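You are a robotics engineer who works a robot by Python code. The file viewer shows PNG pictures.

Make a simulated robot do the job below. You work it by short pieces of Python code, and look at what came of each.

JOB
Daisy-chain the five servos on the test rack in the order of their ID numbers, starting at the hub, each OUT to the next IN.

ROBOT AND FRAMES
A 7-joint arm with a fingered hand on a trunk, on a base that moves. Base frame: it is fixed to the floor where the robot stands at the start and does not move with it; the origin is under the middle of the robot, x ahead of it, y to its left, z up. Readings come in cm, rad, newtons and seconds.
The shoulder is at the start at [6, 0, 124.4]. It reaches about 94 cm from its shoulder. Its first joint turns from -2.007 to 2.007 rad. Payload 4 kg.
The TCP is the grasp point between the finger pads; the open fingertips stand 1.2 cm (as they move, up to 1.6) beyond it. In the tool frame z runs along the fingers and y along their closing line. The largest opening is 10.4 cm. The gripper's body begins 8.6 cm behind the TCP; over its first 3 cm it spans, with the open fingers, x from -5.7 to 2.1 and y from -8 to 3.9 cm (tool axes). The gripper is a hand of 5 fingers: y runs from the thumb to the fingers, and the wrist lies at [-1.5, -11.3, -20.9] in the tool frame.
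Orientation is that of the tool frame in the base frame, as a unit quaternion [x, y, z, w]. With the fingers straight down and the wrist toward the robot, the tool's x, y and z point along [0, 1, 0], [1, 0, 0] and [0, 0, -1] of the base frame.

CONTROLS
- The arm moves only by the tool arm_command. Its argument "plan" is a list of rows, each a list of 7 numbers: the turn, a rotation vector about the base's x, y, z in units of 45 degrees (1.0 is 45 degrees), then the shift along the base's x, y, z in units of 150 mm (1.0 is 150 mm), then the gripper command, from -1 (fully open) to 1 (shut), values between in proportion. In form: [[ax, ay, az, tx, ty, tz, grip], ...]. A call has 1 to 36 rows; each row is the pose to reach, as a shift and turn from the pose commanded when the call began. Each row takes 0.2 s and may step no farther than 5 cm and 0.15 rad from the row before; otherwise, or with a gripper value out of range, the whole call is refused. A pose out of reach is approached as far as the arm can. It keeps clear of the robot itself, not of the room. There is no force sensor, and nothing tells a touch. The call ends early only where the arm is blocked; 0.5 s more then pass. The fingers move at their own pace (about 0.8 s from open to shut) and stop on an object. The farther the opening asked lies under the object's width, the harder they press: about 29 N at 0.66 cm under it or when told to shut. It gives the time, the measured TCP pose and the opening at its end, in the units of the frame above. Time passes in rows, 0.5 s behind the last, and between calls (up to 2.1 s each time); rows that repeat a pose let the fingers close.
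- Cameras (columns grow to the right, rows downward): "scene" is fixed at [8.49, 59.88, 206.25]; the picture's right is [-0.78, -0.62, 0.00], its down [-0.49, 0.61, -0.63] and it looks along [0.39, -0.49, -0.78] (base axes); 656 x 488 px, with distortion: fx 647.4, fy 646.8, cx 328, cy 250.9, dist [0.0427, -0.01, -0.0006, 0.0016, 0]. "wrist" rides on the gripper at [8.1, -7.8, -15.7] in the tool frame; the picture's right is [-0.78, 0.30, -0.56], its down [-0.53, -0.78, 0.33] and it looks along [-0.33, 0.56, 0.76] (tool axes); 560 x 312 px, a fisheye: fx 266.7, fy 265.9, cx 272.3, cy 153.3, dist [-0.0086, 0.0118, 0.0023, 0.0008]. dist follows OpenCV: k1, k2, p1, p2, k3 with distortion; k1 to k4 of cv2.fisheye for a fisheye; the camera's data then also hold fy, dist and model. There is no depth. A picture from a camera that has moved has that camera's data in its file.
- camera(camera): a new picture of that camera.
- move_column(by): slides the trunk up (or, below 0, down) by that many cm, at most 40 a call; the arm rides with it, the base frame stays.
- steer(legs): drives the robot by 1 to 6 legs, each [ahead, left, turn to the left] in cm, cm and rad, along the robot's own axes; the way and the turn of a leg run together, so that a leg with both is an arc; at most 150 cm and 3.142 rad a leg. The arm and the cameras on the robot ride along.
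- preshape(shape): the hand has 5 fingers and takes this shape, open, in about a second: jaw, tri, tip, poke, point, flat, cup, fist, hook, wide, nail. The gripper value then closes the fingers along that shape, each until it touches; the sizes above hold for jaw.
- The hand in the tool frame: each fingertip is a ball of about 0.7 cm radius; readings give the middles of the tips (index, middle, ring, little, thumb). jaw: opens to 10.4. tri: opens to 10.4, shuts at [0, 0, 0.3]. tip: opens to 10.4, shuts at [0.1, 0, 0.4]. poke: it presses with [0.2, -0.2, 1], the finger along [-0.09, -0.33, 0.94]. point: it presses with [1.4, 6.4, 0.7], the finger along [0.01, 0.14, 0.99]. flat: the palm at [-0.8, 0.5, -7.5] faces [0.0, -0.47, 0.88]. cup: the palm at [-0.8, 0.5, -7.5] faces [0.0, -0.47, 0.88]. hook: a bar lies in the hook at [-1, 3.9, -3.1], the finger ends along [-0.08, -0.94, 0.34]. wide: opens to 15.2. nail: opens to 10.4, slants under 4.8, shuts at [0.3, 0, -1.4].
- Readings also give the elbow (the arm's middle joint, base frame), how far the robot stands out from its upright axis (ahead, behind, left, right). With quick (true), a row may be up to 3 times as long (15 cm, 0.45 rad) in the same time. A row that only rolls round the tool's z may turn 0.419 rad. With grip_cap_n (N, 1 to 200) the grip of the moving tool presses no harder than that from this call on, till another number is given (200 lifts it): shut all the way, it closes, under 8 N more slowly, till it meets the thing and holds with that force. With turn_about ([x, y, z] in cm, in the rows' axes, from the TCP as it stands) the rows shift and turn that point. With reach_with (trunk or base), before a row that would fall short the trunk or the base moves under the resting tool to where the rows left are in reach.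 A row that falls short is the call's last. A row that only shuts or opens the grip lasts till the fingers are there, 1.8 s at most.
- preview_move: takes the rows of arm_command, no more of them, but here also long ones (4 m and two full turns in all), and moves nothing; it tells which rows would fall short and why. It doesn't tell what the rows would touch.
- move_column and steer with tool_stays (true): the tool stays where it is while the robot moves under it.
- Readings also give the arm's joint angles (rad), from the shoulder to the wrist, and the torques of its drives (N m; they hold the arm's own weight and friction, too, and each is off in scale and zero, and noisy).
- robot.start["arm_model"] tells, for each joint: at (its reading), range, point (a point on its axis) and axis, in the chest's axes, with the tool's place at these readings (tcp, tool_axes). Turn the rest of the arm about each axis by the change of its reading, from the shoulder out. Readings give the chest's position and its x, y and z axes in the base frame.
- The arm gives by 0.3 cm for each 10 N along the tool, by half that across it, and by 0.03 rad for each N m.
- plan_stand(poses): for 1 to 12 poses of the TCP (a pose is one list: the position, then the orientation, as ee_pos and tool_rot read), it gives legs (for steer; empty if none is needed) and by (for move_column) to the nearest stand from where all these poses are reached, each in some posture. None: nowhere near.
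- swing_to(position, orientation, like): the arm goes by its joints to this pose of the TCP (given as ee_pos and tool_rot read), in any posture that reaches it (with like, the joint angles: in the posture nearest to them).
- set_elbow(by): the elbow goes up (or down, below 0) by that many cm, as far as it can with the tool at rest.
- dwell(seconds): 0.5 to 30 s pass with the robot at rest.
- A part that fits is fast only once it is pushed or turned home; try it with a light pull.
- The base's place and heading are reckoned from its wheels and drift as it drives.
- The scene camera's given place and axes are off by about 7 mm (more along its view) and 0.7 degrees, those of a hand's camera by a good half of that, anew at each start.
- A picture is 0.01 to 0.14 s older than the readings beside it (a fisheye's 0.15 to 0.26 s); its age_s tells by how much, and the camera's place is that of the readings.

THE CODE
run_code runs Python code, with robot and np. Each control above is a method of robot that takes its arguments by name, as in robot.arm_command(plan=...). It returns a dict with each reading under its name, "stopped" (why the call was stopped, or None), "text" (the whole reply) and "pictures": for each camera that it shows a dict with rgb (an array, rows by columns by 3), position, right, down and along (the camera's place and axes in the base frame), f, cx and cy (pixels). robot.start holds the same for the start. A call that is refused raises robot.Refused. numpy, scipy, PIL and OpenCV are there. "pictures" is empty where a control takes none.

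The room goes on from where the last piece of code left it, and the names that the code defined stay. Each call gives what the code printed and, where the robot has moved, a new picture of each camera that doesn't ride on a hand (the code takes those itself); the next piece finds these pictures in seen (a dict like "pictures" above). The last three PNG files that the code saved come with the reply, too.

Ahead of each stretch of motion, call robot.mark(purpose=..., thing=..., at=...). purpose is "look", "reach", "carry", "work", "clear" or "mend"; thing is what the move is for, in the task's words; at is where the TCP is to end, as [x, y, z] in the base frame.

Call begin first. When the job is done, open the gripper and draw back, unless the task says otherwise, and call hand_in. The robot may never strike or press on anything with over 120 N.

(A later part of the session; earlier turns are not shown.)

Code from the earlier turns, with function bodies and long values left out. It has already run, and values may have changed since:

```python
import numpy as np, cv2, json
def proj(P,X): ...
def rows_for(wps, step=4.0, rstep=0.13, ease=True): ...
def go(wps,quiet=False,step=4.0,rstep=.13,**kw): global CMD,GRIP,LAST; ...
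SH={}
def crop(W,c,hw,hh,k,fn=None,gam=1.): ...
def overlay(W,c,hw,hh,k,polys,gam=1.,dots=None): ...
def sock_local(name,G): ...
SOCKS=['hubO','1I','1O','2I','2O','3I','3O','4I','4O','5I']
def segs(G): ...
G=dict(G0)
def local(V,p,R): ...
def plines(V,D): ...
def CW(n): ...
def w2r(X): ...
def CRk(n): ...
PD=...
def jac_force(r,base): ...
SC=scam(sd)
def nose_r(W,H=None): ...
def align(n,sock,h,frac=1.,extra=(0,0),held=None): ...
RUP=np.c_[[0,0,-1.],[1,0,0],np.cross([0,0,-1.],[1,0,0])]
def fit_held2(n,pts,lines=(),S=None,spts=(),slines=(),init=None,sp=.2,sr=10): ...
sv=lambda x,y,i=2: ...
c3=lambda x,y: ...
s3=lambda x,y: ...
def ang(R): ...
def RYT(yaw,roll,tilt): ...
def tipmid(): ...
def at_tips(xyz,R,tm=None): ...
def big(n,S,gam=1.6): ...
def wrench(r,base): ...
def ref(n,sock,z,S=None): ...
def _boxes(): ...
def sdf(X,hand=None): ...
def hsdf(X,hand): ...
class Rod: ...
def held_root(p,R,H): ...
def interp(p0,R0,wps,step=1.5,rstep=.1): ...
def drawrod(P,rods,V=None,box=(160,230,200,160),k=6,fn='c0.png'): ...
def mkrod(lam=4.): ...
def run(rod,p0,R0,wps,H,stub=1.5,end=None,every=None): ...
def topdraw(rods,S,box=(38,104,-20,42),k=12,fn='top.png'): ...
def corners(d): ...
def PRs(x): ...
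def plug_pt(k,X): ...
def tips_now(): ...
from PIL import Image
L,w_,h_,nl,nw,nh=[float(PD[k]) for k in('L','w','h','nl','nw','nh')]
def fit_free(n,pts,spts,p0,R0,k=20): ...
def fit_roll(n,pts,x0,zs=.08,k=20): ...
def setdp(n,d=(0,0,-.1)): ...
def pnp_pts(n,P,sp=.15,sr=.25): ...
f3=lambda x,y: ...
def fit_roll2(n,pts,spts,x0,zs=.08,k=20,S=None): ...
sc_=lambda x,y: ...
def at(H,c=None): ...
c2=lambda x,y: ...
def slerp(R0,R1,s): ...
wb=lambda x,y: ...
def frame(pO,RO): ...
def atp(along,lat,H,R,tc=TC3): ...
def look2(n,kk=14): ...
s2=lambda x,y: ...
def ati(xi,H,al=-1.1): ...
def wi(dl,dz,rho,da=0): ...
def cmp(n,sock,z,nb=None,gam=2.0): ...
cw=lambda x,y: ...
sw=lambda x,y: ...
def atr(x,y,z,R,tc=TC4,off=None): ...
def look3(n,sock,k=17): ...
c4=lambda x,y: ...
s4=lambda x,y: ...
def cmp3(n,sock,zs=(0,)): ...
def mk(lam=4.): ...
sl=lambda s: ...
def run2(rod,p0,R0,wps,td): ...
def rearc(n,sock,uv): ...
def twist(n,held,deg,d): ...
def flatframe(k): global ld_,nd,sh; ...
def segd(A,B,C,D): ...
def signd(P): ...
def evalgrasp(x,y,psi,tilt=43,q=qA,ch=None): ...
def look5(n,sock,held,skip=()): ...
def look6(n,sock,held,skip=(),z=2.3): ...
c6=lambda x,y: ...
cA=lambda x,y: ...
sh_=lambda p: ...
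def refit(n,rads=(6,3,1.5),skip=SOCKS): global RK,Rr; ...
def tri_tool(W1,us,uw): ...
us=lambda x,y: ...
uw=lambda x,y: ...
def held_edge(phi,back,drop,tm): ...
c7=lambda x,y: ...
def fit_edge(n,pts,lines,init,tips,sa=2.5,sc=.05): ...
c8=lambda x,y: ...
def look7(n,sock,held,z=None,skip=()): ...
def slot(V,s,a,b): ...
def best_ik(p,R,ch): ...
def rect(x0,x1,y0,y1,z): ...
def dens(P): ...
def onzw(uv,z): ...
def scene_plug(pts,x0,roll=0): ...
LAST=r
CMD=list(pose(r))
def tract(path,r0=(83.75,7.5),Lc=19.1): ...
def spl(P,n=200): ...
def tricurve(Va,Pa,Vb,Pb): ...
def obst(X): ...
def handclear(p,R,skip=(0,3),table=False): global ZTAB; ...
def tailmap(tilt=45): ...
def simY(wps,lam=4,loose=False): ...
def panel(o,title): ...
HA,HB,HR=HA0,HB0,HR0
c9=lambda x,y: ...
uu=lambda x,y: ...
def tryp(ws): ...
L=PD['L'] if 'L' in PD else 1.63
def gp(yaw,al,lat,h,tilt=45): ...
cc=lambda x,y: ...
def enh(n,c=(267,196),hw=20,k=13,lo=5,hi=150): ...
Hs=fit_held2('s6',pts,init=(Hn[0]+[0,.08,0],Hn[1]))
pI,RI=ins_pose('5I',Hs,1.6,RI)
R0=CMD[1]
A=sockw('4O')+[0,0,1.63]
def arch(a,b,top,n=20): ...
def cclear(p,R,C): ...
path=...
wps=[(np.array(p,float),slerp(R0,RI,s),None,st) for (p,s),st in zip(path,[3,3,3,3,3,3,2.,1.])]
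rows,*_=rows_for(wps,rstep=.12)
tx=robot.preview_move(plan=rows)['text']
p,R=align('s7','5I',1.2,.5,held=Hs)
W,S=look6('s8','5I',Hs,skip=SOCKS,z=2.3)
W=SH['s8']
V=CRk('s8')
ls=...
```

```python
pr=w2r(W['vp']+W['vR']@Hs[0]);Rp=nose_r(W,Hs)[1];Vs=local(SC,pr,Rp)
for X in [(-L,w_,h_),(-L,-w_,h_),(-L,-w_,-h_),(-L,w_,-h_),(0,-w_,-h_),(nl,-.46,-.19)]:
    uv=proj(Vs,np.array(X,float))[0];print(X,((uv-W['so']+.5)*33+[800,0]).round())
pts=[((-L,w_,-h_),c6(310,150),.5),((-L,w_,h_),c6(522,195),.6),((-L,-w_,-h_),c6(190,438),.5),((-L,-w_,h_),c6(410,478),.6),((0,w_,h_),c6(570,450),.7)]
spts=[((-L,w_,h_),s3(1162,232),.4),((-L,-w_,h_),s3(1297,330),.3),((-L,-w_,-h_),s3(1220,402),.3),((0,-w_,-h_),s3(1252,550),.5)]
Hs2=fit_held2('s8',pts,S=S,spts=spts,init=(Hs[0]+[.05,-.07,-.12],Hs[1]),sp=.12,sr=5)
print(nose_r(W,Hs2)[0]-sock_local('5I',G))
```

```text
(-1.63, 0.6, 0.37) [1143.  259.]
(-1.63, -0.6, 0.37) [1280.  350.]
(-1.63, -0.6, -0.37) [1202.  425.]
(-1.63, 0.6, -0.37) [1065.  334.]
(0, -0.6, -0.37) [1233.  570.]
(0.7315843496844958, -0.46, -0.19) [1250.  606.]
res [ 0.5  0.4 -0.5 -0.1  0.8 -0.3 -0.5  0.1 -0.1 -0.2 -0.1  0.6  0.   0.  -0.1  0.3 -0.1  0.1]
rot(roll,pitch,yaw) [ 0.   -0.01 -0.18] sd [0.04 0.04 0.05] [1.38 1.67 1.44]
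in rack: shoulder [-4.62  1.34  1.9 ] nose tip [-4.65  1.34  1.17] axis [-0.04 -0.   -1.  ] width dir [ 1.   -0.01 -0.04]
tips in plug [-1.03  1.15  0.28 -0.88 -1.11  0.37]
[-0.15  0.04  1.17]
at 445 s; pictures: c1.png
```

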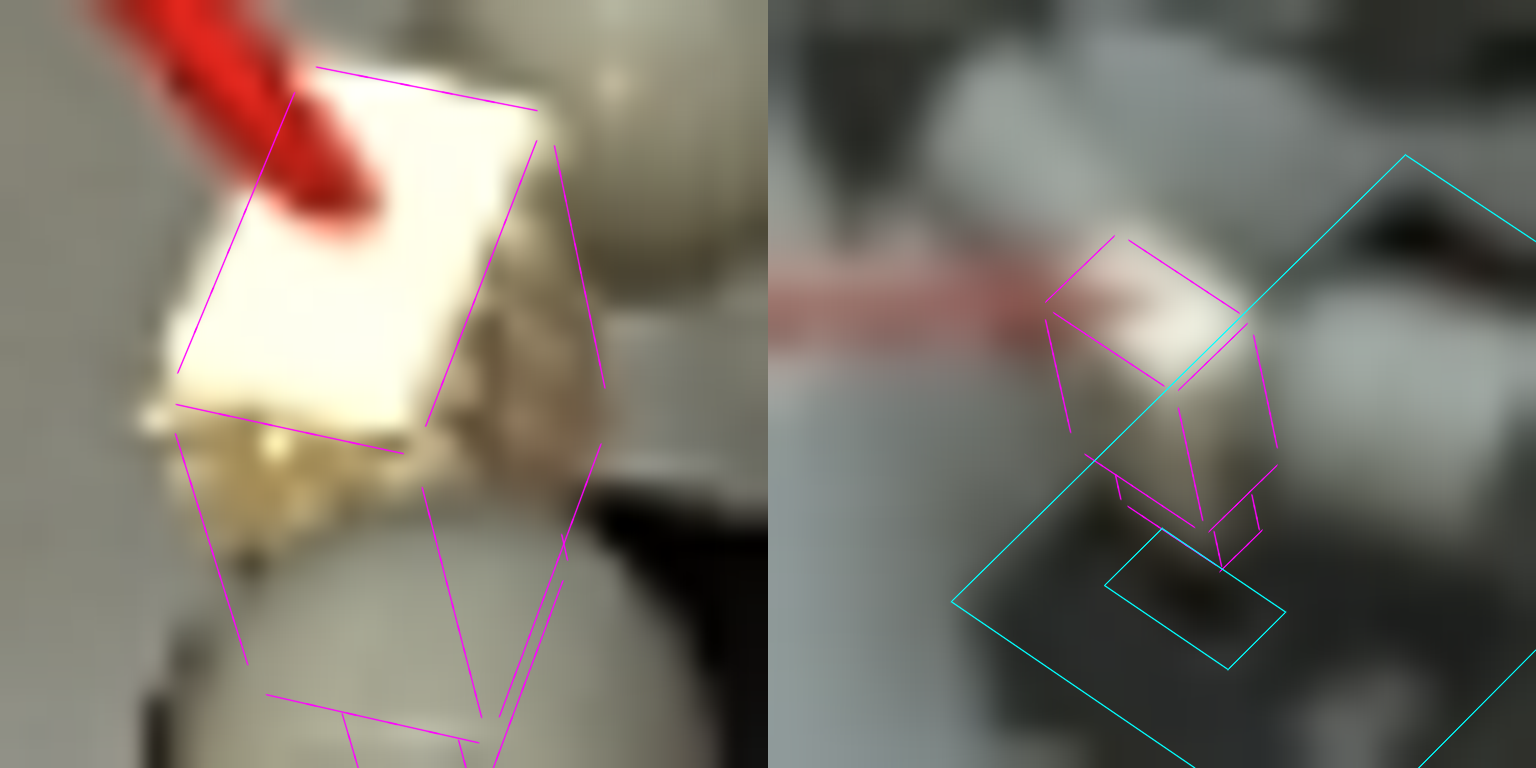

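```python
p,R=align('s8','5I',-.73,.5,held=Hs2)
d=handclear(p,R);print(d.round(1))
for k in np.argsort(d)[:7]: print(k,(p+R@HA[k]).round(1),(p+R@HB[k]).round(1),HR[k],d[k].round(2))
print((p+W['tips']@R.T).round(1))
```

```text
turn [ 0.08 -1.09  0.28] nose shift [ 0.15 -0.03 -1.9 ]
[ 9.   1.6  3.   9.   0.7  2.8  1.1  0.6  0.9  0.9  0.3  0.4  2.1  1.5  1.4  5.2  2.7  0.6  4.7 15.5]
10 [69.8  6.3 89.8] [72.5  6.9 89.2] 0.85 0.28
11 [72.5  6.9 89.2] [73.   3.9 92.3] 1.0 0.41
17 [72.4  2.3 91.8] [65.3 -1.  94.4] 1.5 0.55
7 [69.9  8.  90.5] [72.7  8.7 89.9] 0.85 0.64
4 [66.4  9.8 89.7] [64.8  7.4 91.9] 1.0 0.72
8 [72.7  8.7 89.9] [73.   5.2 93.6] 1.0 0.86
9 [69.8  5.  91.2] [69.8  6.3 89.8] 0.75 0.9
[[71.  10.7 89.7]
 [69.8  6.8 91.6]
 [69.7  5.2 91. ]
 [69.7  4.  90.7]
 [68.8 10.5 89.6]]
at 445 s; pictures: none, as the robot has not moved
```

```python
p,R=align('s8','5I',.25,.7,extra=(-.03,0),held=Hs2)
go([(p,R,None,.4)],grip_cap_n=8)
TQ=np.array(LAST['joint torques']) if 'joint torques' in LAST else None
print([k for k in LAST if 'orq' in k])
W,S=look6('s9','5I',Hs2,skip=SOCKS,z=1.6)
```

```text
turn [ 0.12 -1.52  0.39] nose shift [ 0.12 -0.03 -0.92]
t 446.2 n 3 pos [69.89 11.39 89.35] err [-0.11  0.04 -0.01] roterr [-0.03  0.03 -0.19] w 0.84 q [ 1.29  1.69  1.11  2.18  0.63 -0.32 -1.51] tips [0.36, 1.03, -1.39] [0.31, -1.23, -1.45] chest [24.24, 0.58, 116.91]
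['joint torques']
s9 edges 67 med 0.19 dp [ 0.1   0.06 -0.  ] [ 0.07 -0.01 -0.13] TCP [69.99 11.45 89.35] minus cmd [-0.01  0.1  -0.01] [ 0.04  0.02 -0.33]
nose rel socket [-0.1 -0.1  0.2] axis [-0.01  0.   -1.  ] width [ 1.   -0.   -0.01]
at 446 s; pictures: scene, c0.png, c1.png
```

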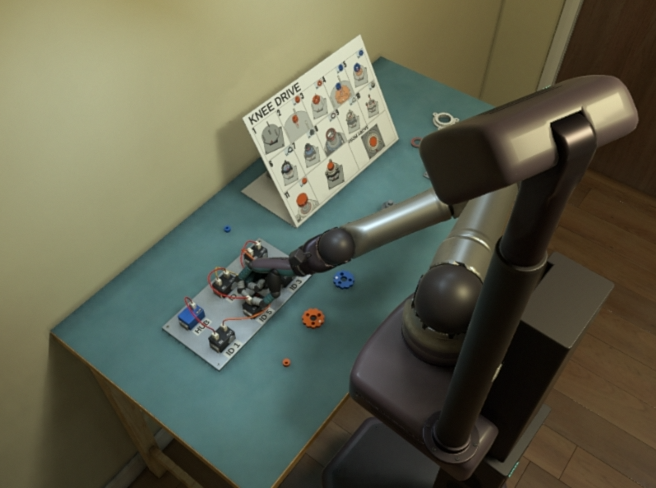

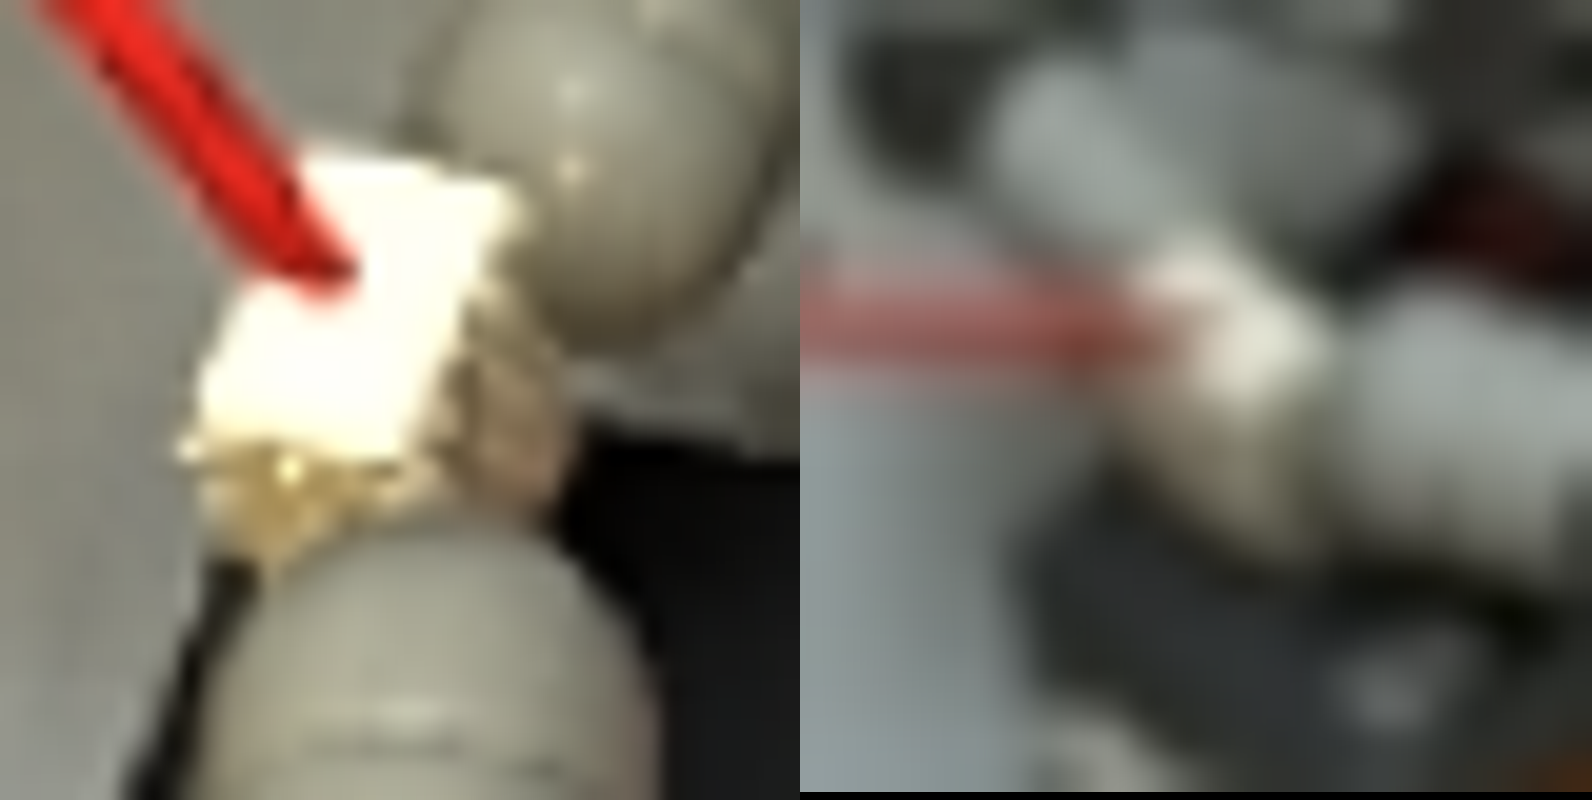

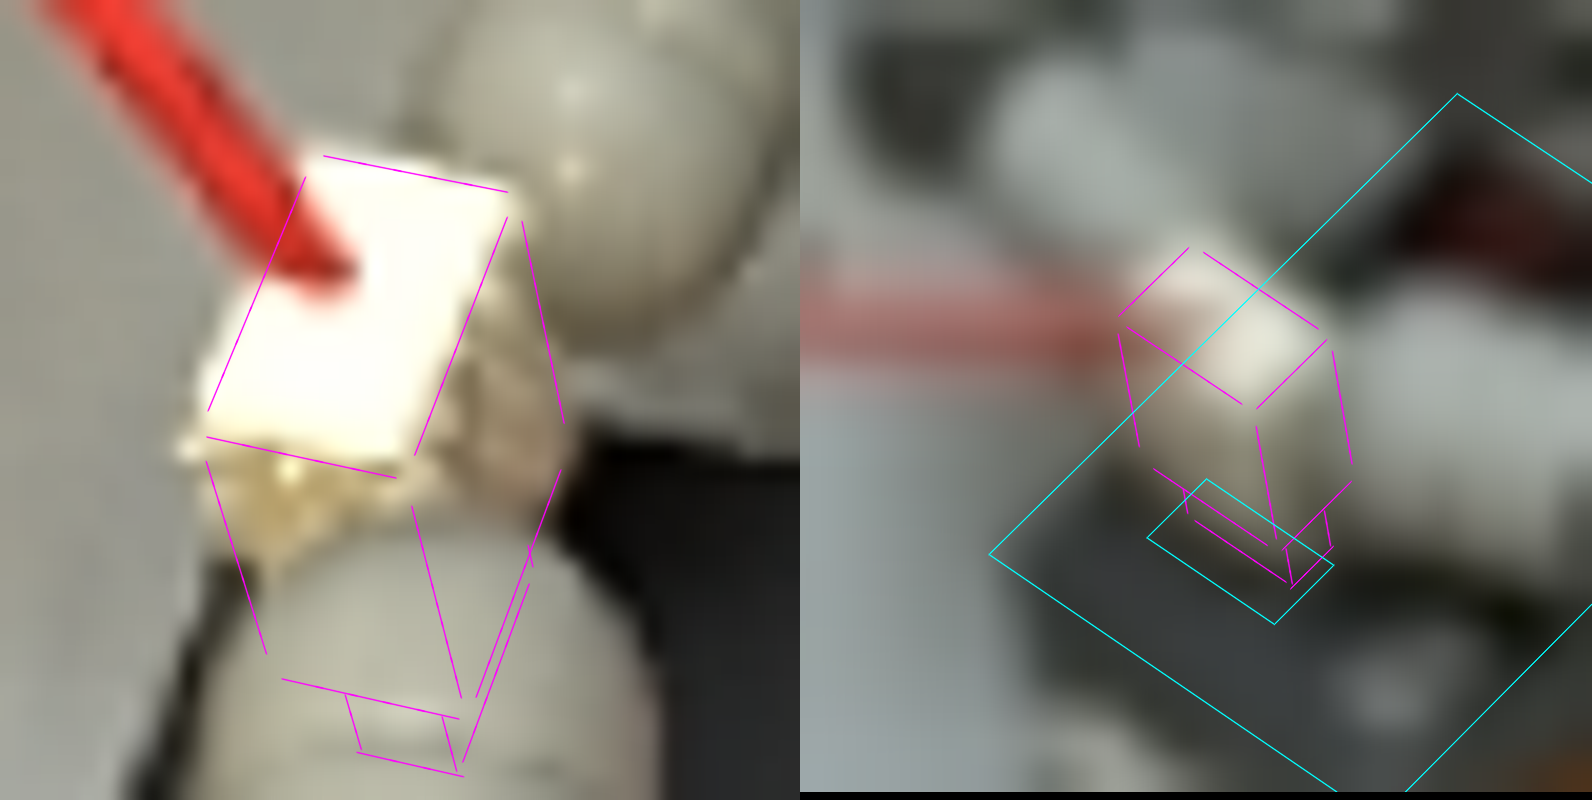

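```python
V=CRk('s9')
ls=[(proj(V,np.linspace(a_,b_,8)),(255,0,255)) for a_,b_,t,_,_ in segs(G)]
c1=proj(V,sock_local('1I',G))[0]
Image.fromarray(np.hstack([overlay(W,(270,204),22,22,18,ls,gam=.9),overlay(W,c1+[4,0],22,22,18,ls,gam=.9)])).save('c1.png')
Image.fromarray(np.hstack([np.array(crop(W,(270,204),22,22,18,gam=.9)),np.array(crop(W,c1+[4,0],22,22,18,gam=.9))])).save('c0.png')
print(G)
```

```text
{'cp': np.float64(10.49815472101827), 'rp': np.float64(9.003228671517567), 'sp': np.float64(1.2993983929915098), 'ra': np.float64(0.5600140987128375), 'rb': np.float64(0.2924023562332111), 'ub': np.float64(1.296392612821924), 'uf': np.float64(-2.1095692900435092), 'hv': np.float64(2.3209079337546235), 'pz': np.float64(-2.893470536607416), 'pb': np.float64(8.003361108107276), 'pf': np.float64(-8.821244358973939), 'pl': np.float64(15.856347462457311), 'pr': np.float64(-15.891655917379046), 'br': np.float64(0.2021586307155269)}
at 446 s; pictures: c1.png, c0.png
```

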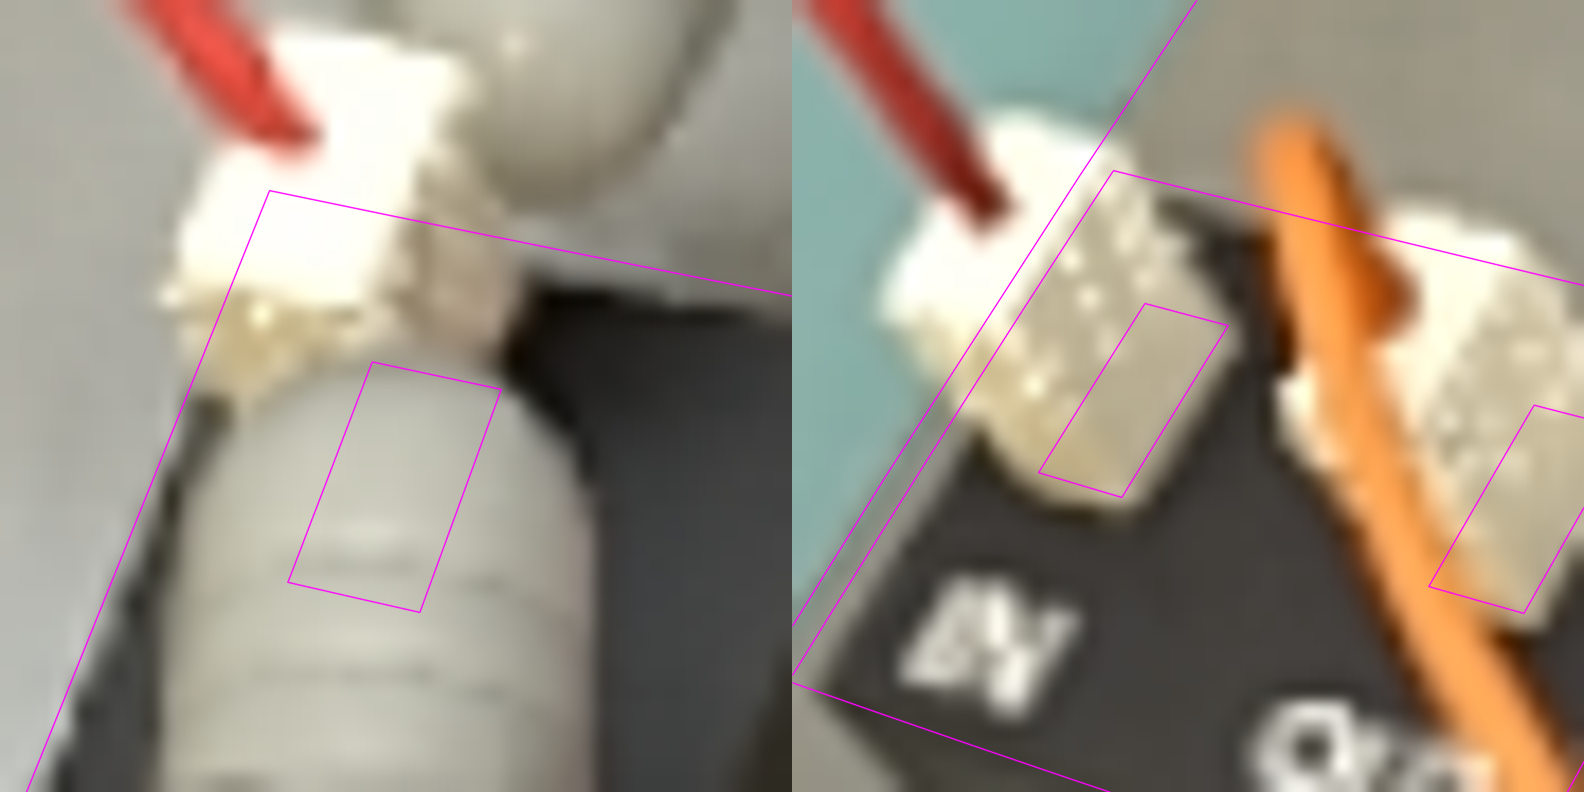

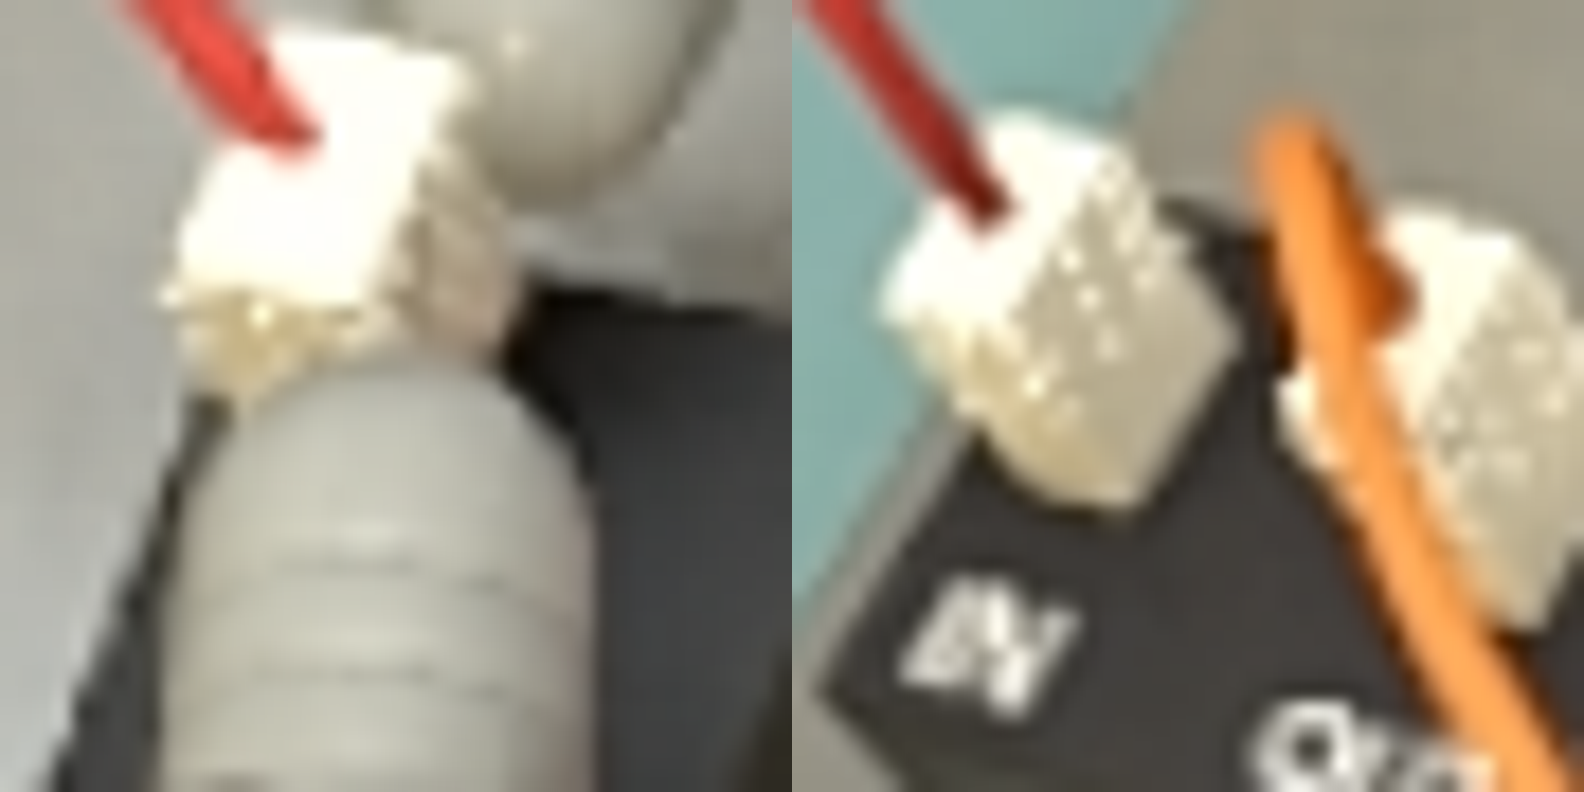

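```python
go([(CMD[0]+[.06,.08,-.08],None,None)],grip_cap_n=8)
TQ=np.array(LAST['joint torques'])
W,S=look6('s10','5I',Hs2,skip=SOCKS,z=1.6)
```

```text
t 447.0 n 1 pos [70.   11.41 89.37] err [-0.06 -0.02  0.09] roterr [-0.11  0.04 -0.01] w 0.84 q [ 1.28  1.69  1.12  2.18  0.63 -0.33 -1.51] tips [0.36, 1.03, -1.39] [0.31, -1.23, -1.45] chest [24.25, 0.59, 116.91]
s10 edges 68 med 0.2 dp [ 0.13  0.14 -0.07] [ 0.11 -0.07 -0.14] TCP [70.13 11.55 89.3 ] minus cmd [0.07 0.12 0.02] [ 0.   -0.02 -0.16]
nose rel socket [ 0.04 -0.01  0.15] axis [-0.01  0.   -1.  ] width [ 1.    0.   -0.01]
at 447 s; pictures: scene, c0.png, c1.png
```

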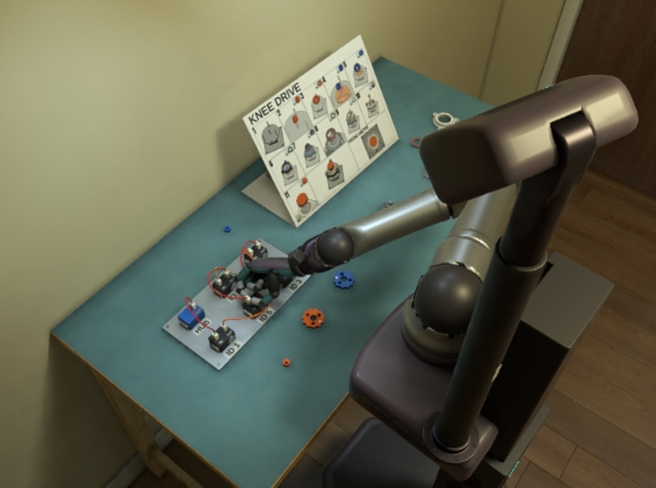

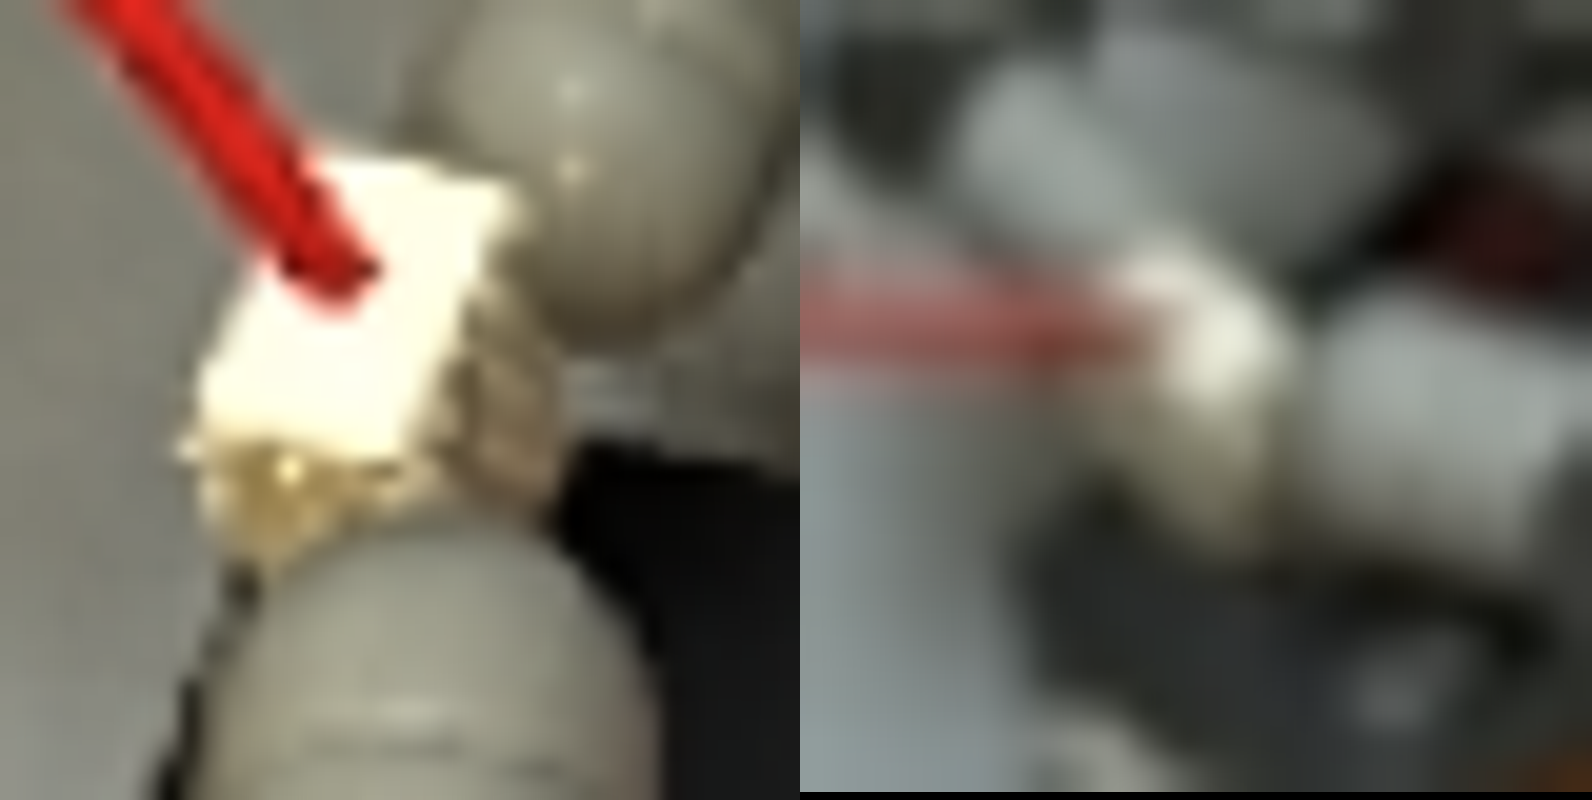

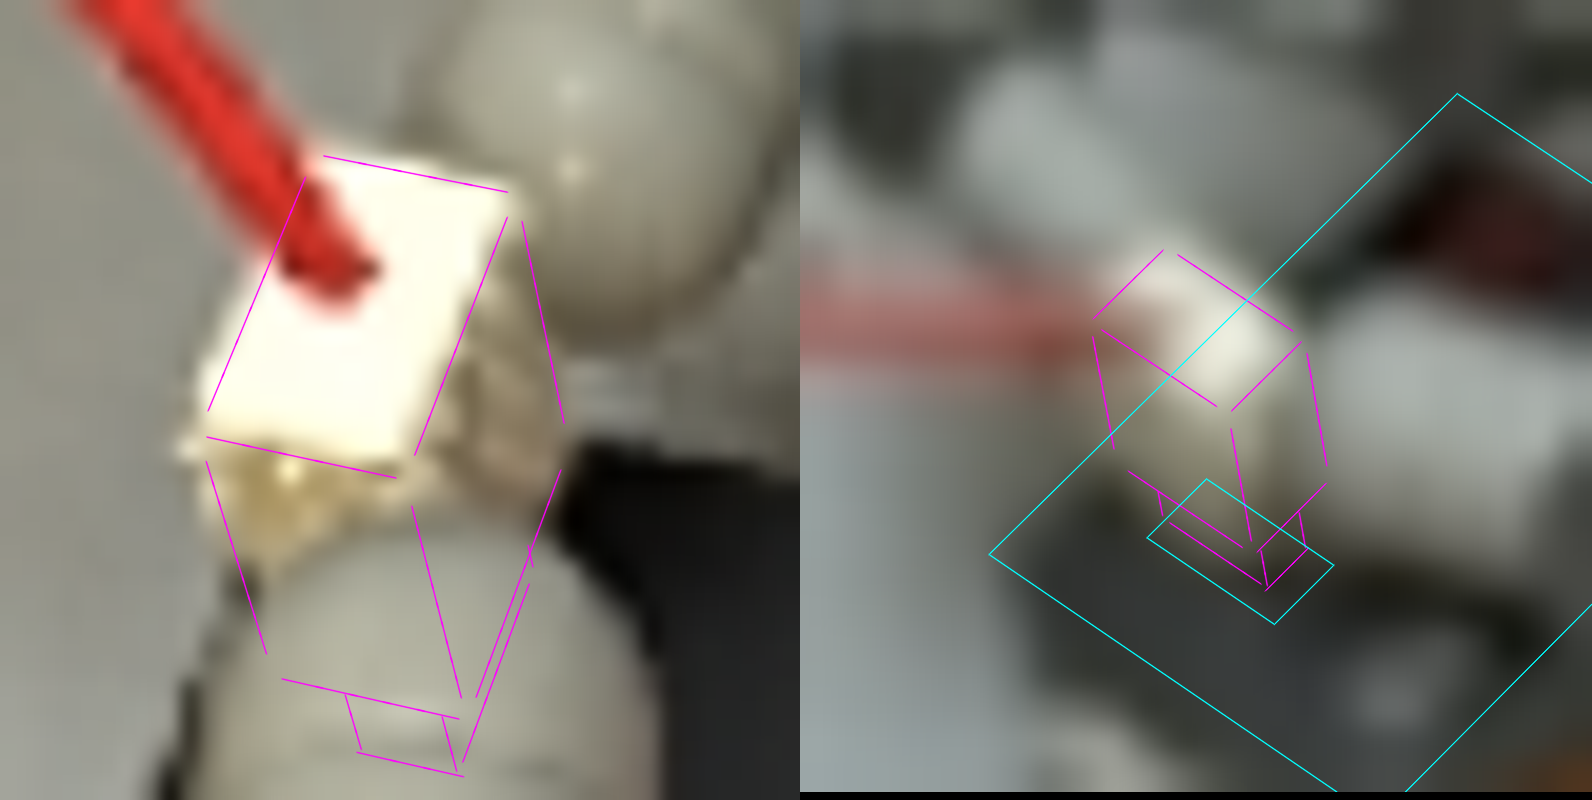

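```python
robot.mark(purpose='work',thing="push the plug home in ID 5 IN",at=[70.05,11.45,88.3])
so=W['so']
go([(CMD[0]+[-.05,0,-.1],None,None),(CMD[0]+[-.05,0,-.55],None,None,.15)],grip_cap_n=8);print('F',jac_force(LAST,TQ))
W,S=look6('s11','5I',Hs2,skip=SOCKS,z=1.6)
```

```text
t 448.5 n 4 pos [70.   11.29 88.84] err [-0.01 -0.14  0.11] roterr [-0.03  0.03 -0.19] w 0.83 q [ 1.29  1.7   1.11  2.17  0.62 -0.32 -1.51] tips [0.36, 1.03, -1.39] [0.31, -1.23, -1.45] chest [24.22, 0.57, 116.91]
F [2.44 1.07 0.85]
s11 edges 77 med 0.2 dp [ 0.05  0.23 -0.01] [ 0.06 -0.06 -0.06] TCP [70.05 11.52 88.83] minus cmd [0.04 0.09 0.1 ] [ 0.03 -0.03 -0.25]
nose rel socket [-0.04 -0.04 -0.32] axis [-0.01  0.   -1.  ] width [ 1.    0.   -0.01]
at 448 s; pictures: scene, c0.png, c1.png
```

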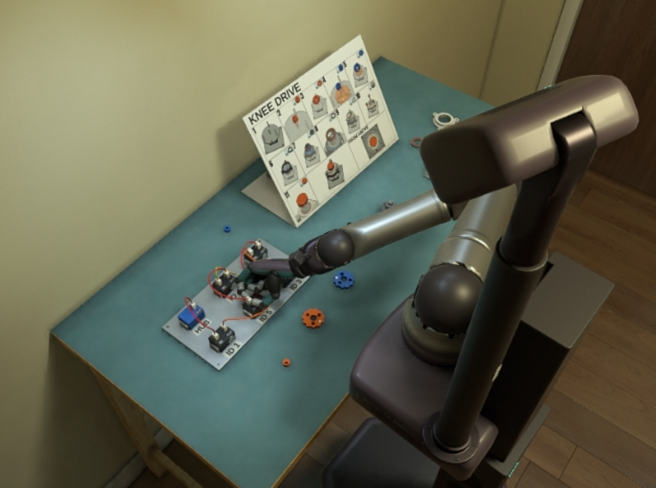

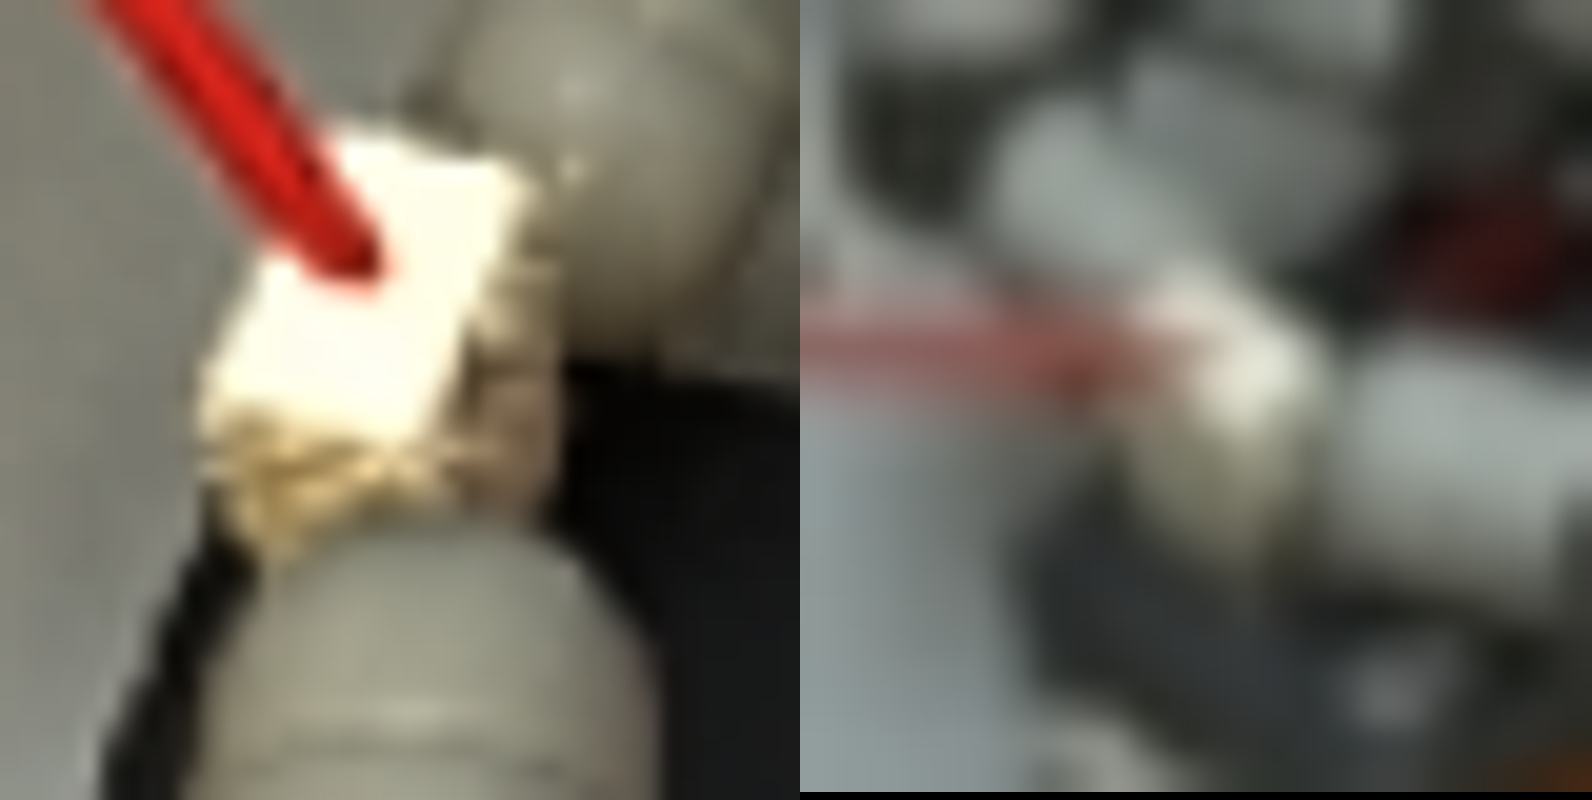

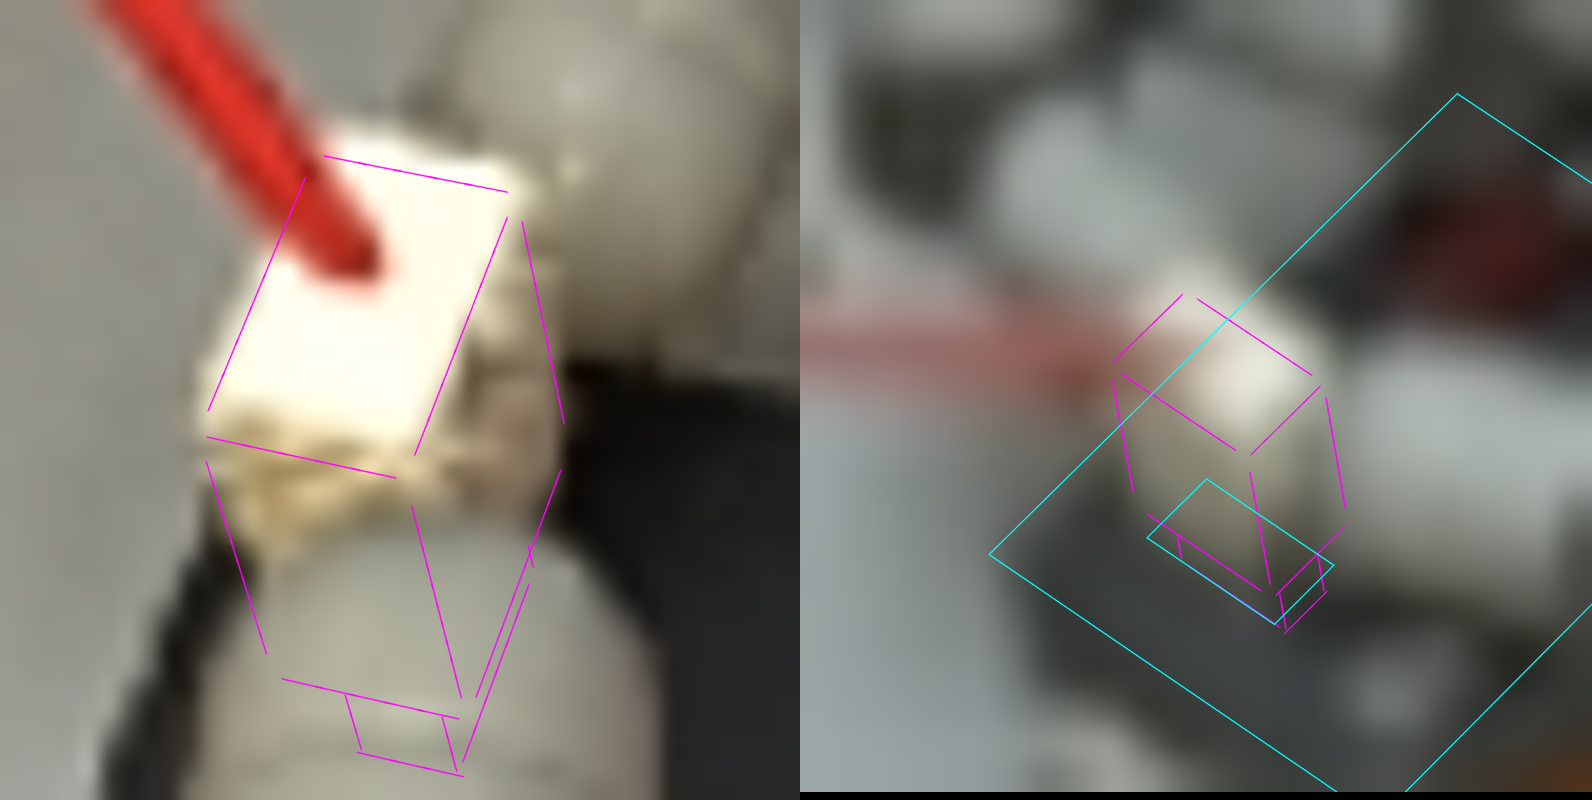

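```python
cmp('s11','5I',.55)
```

```text
at 448 s; pictures: c0.png, c1.png
```

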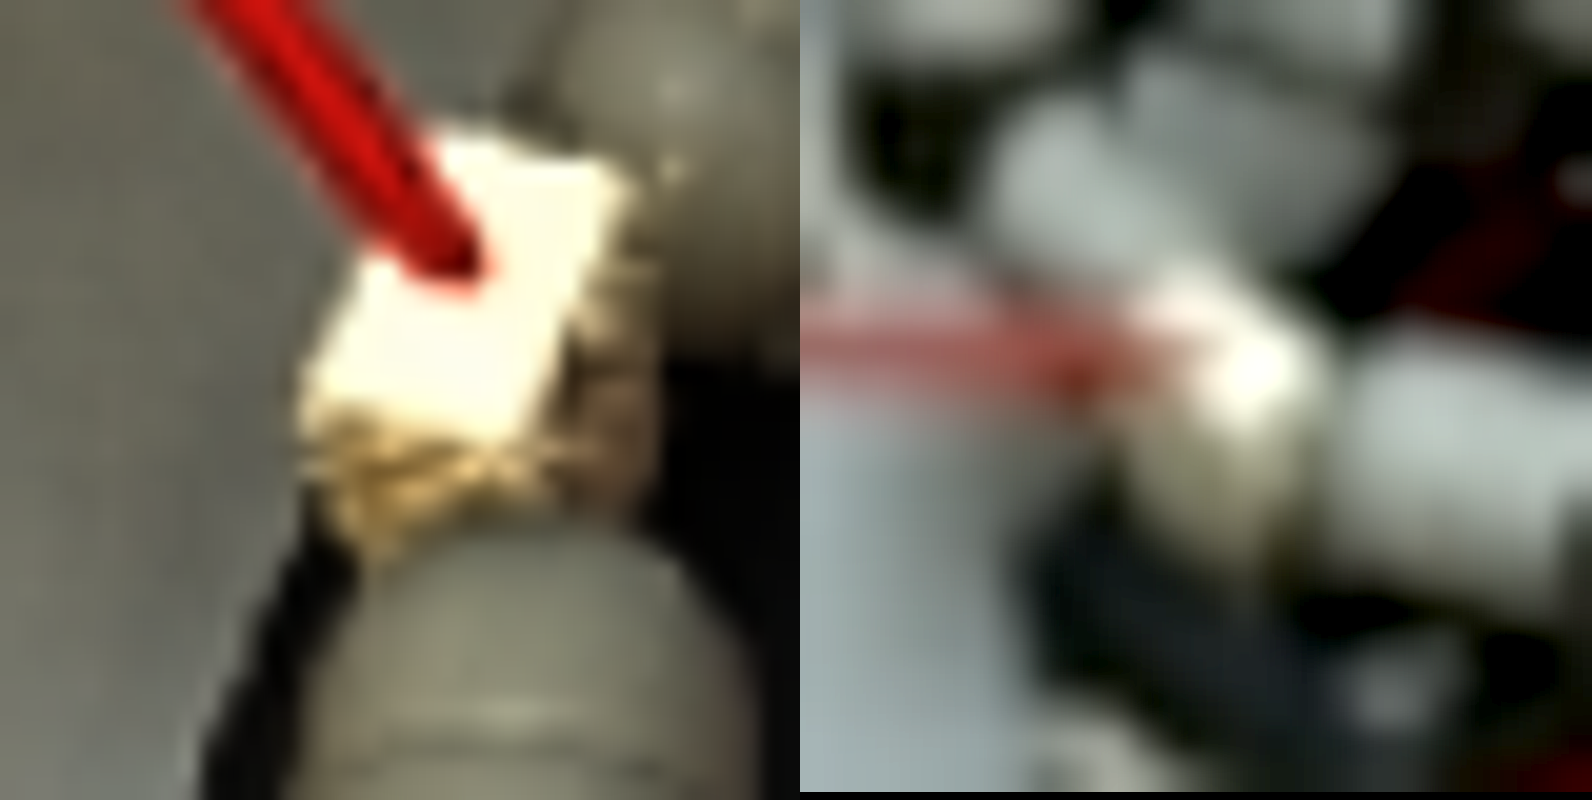

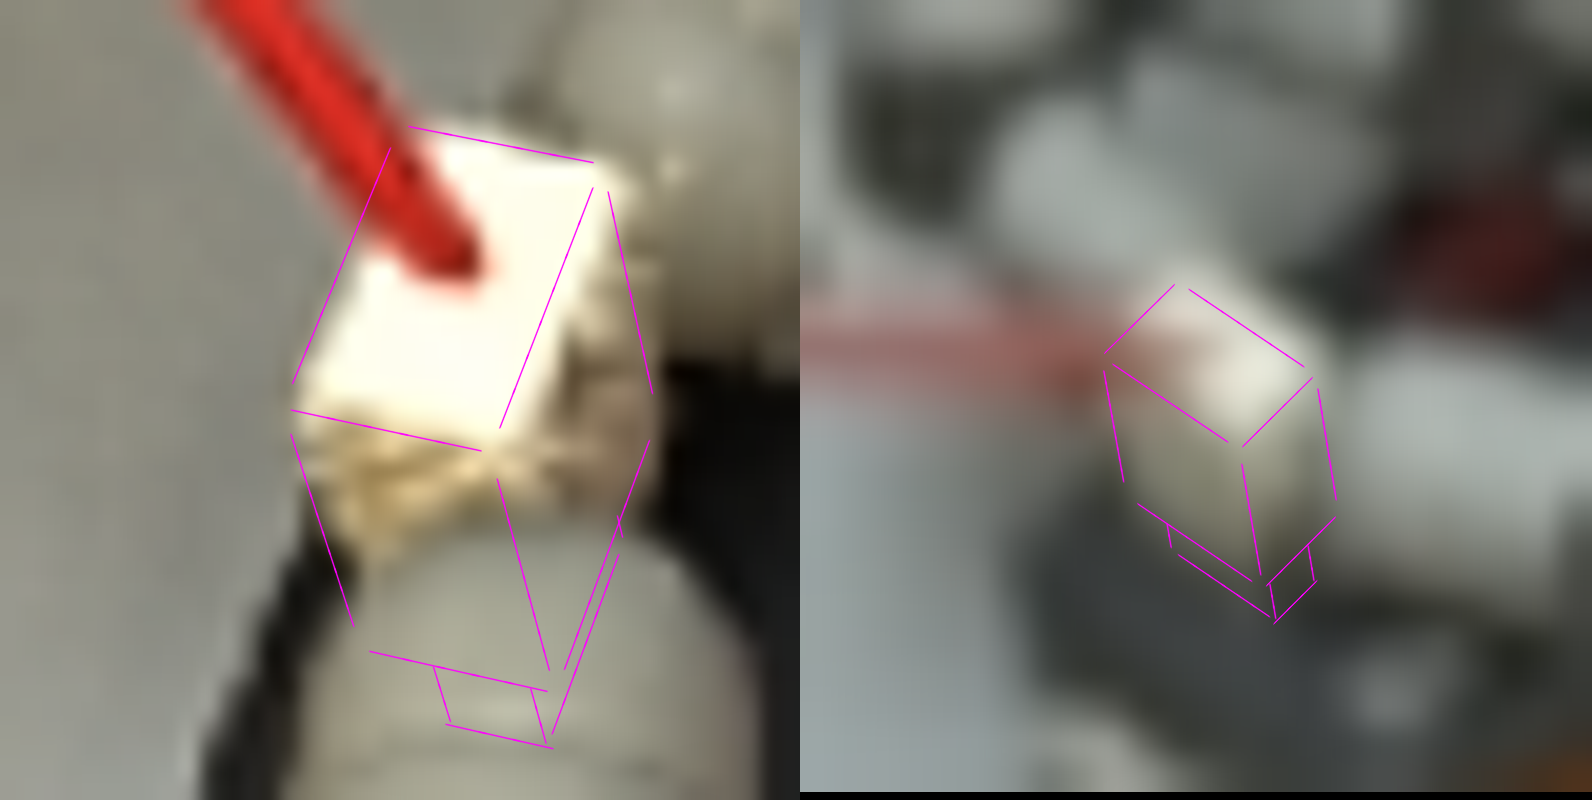

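```python
go([(CMD[0]+[0,.03,0],None,None),(CMD[0]+[0,.06,-.6],None,None,.15)],grip_cap_n=14);print('F',jac_force(LAST,TQ))
W,S=look6('s12','5I',Hs2,skip=SOCKS,z=1.6);cmp('s12','5I',0.)
```

```text
t 450.1 n 6 pos [70.07 11.42 88.53] err [ 0.06 -0.07  0.4 ] roterr [-0.1  -0.04 -0.23] w 0.8 q [ 1.29  1.71  1.1   2.17  0.61 -0.32 -1.51] tips [0.44, 1.01, -1.41] [0.27, -1.34, -1.52] chest [24.2, 0.55, 116.91]
F [ 0.95 -1.63  5.66]
s12 edges 85 med 0.22 dp [-0.03  0.06  0.  ] [ 0.05 -0.13 -0.11] TCP [70.04 11.48 88.53] minus cmd [ 0.03 -0.01  0.4 ] [-0.05 -0.17 -0.34]
nose rel socket [-0.05 -0.08 -0.62] axis [-0.01 -0.   -1.  ] width [ 1.   -0.   -0.01]
at 450 s; pictures: scene, c0.png, c1.png
```

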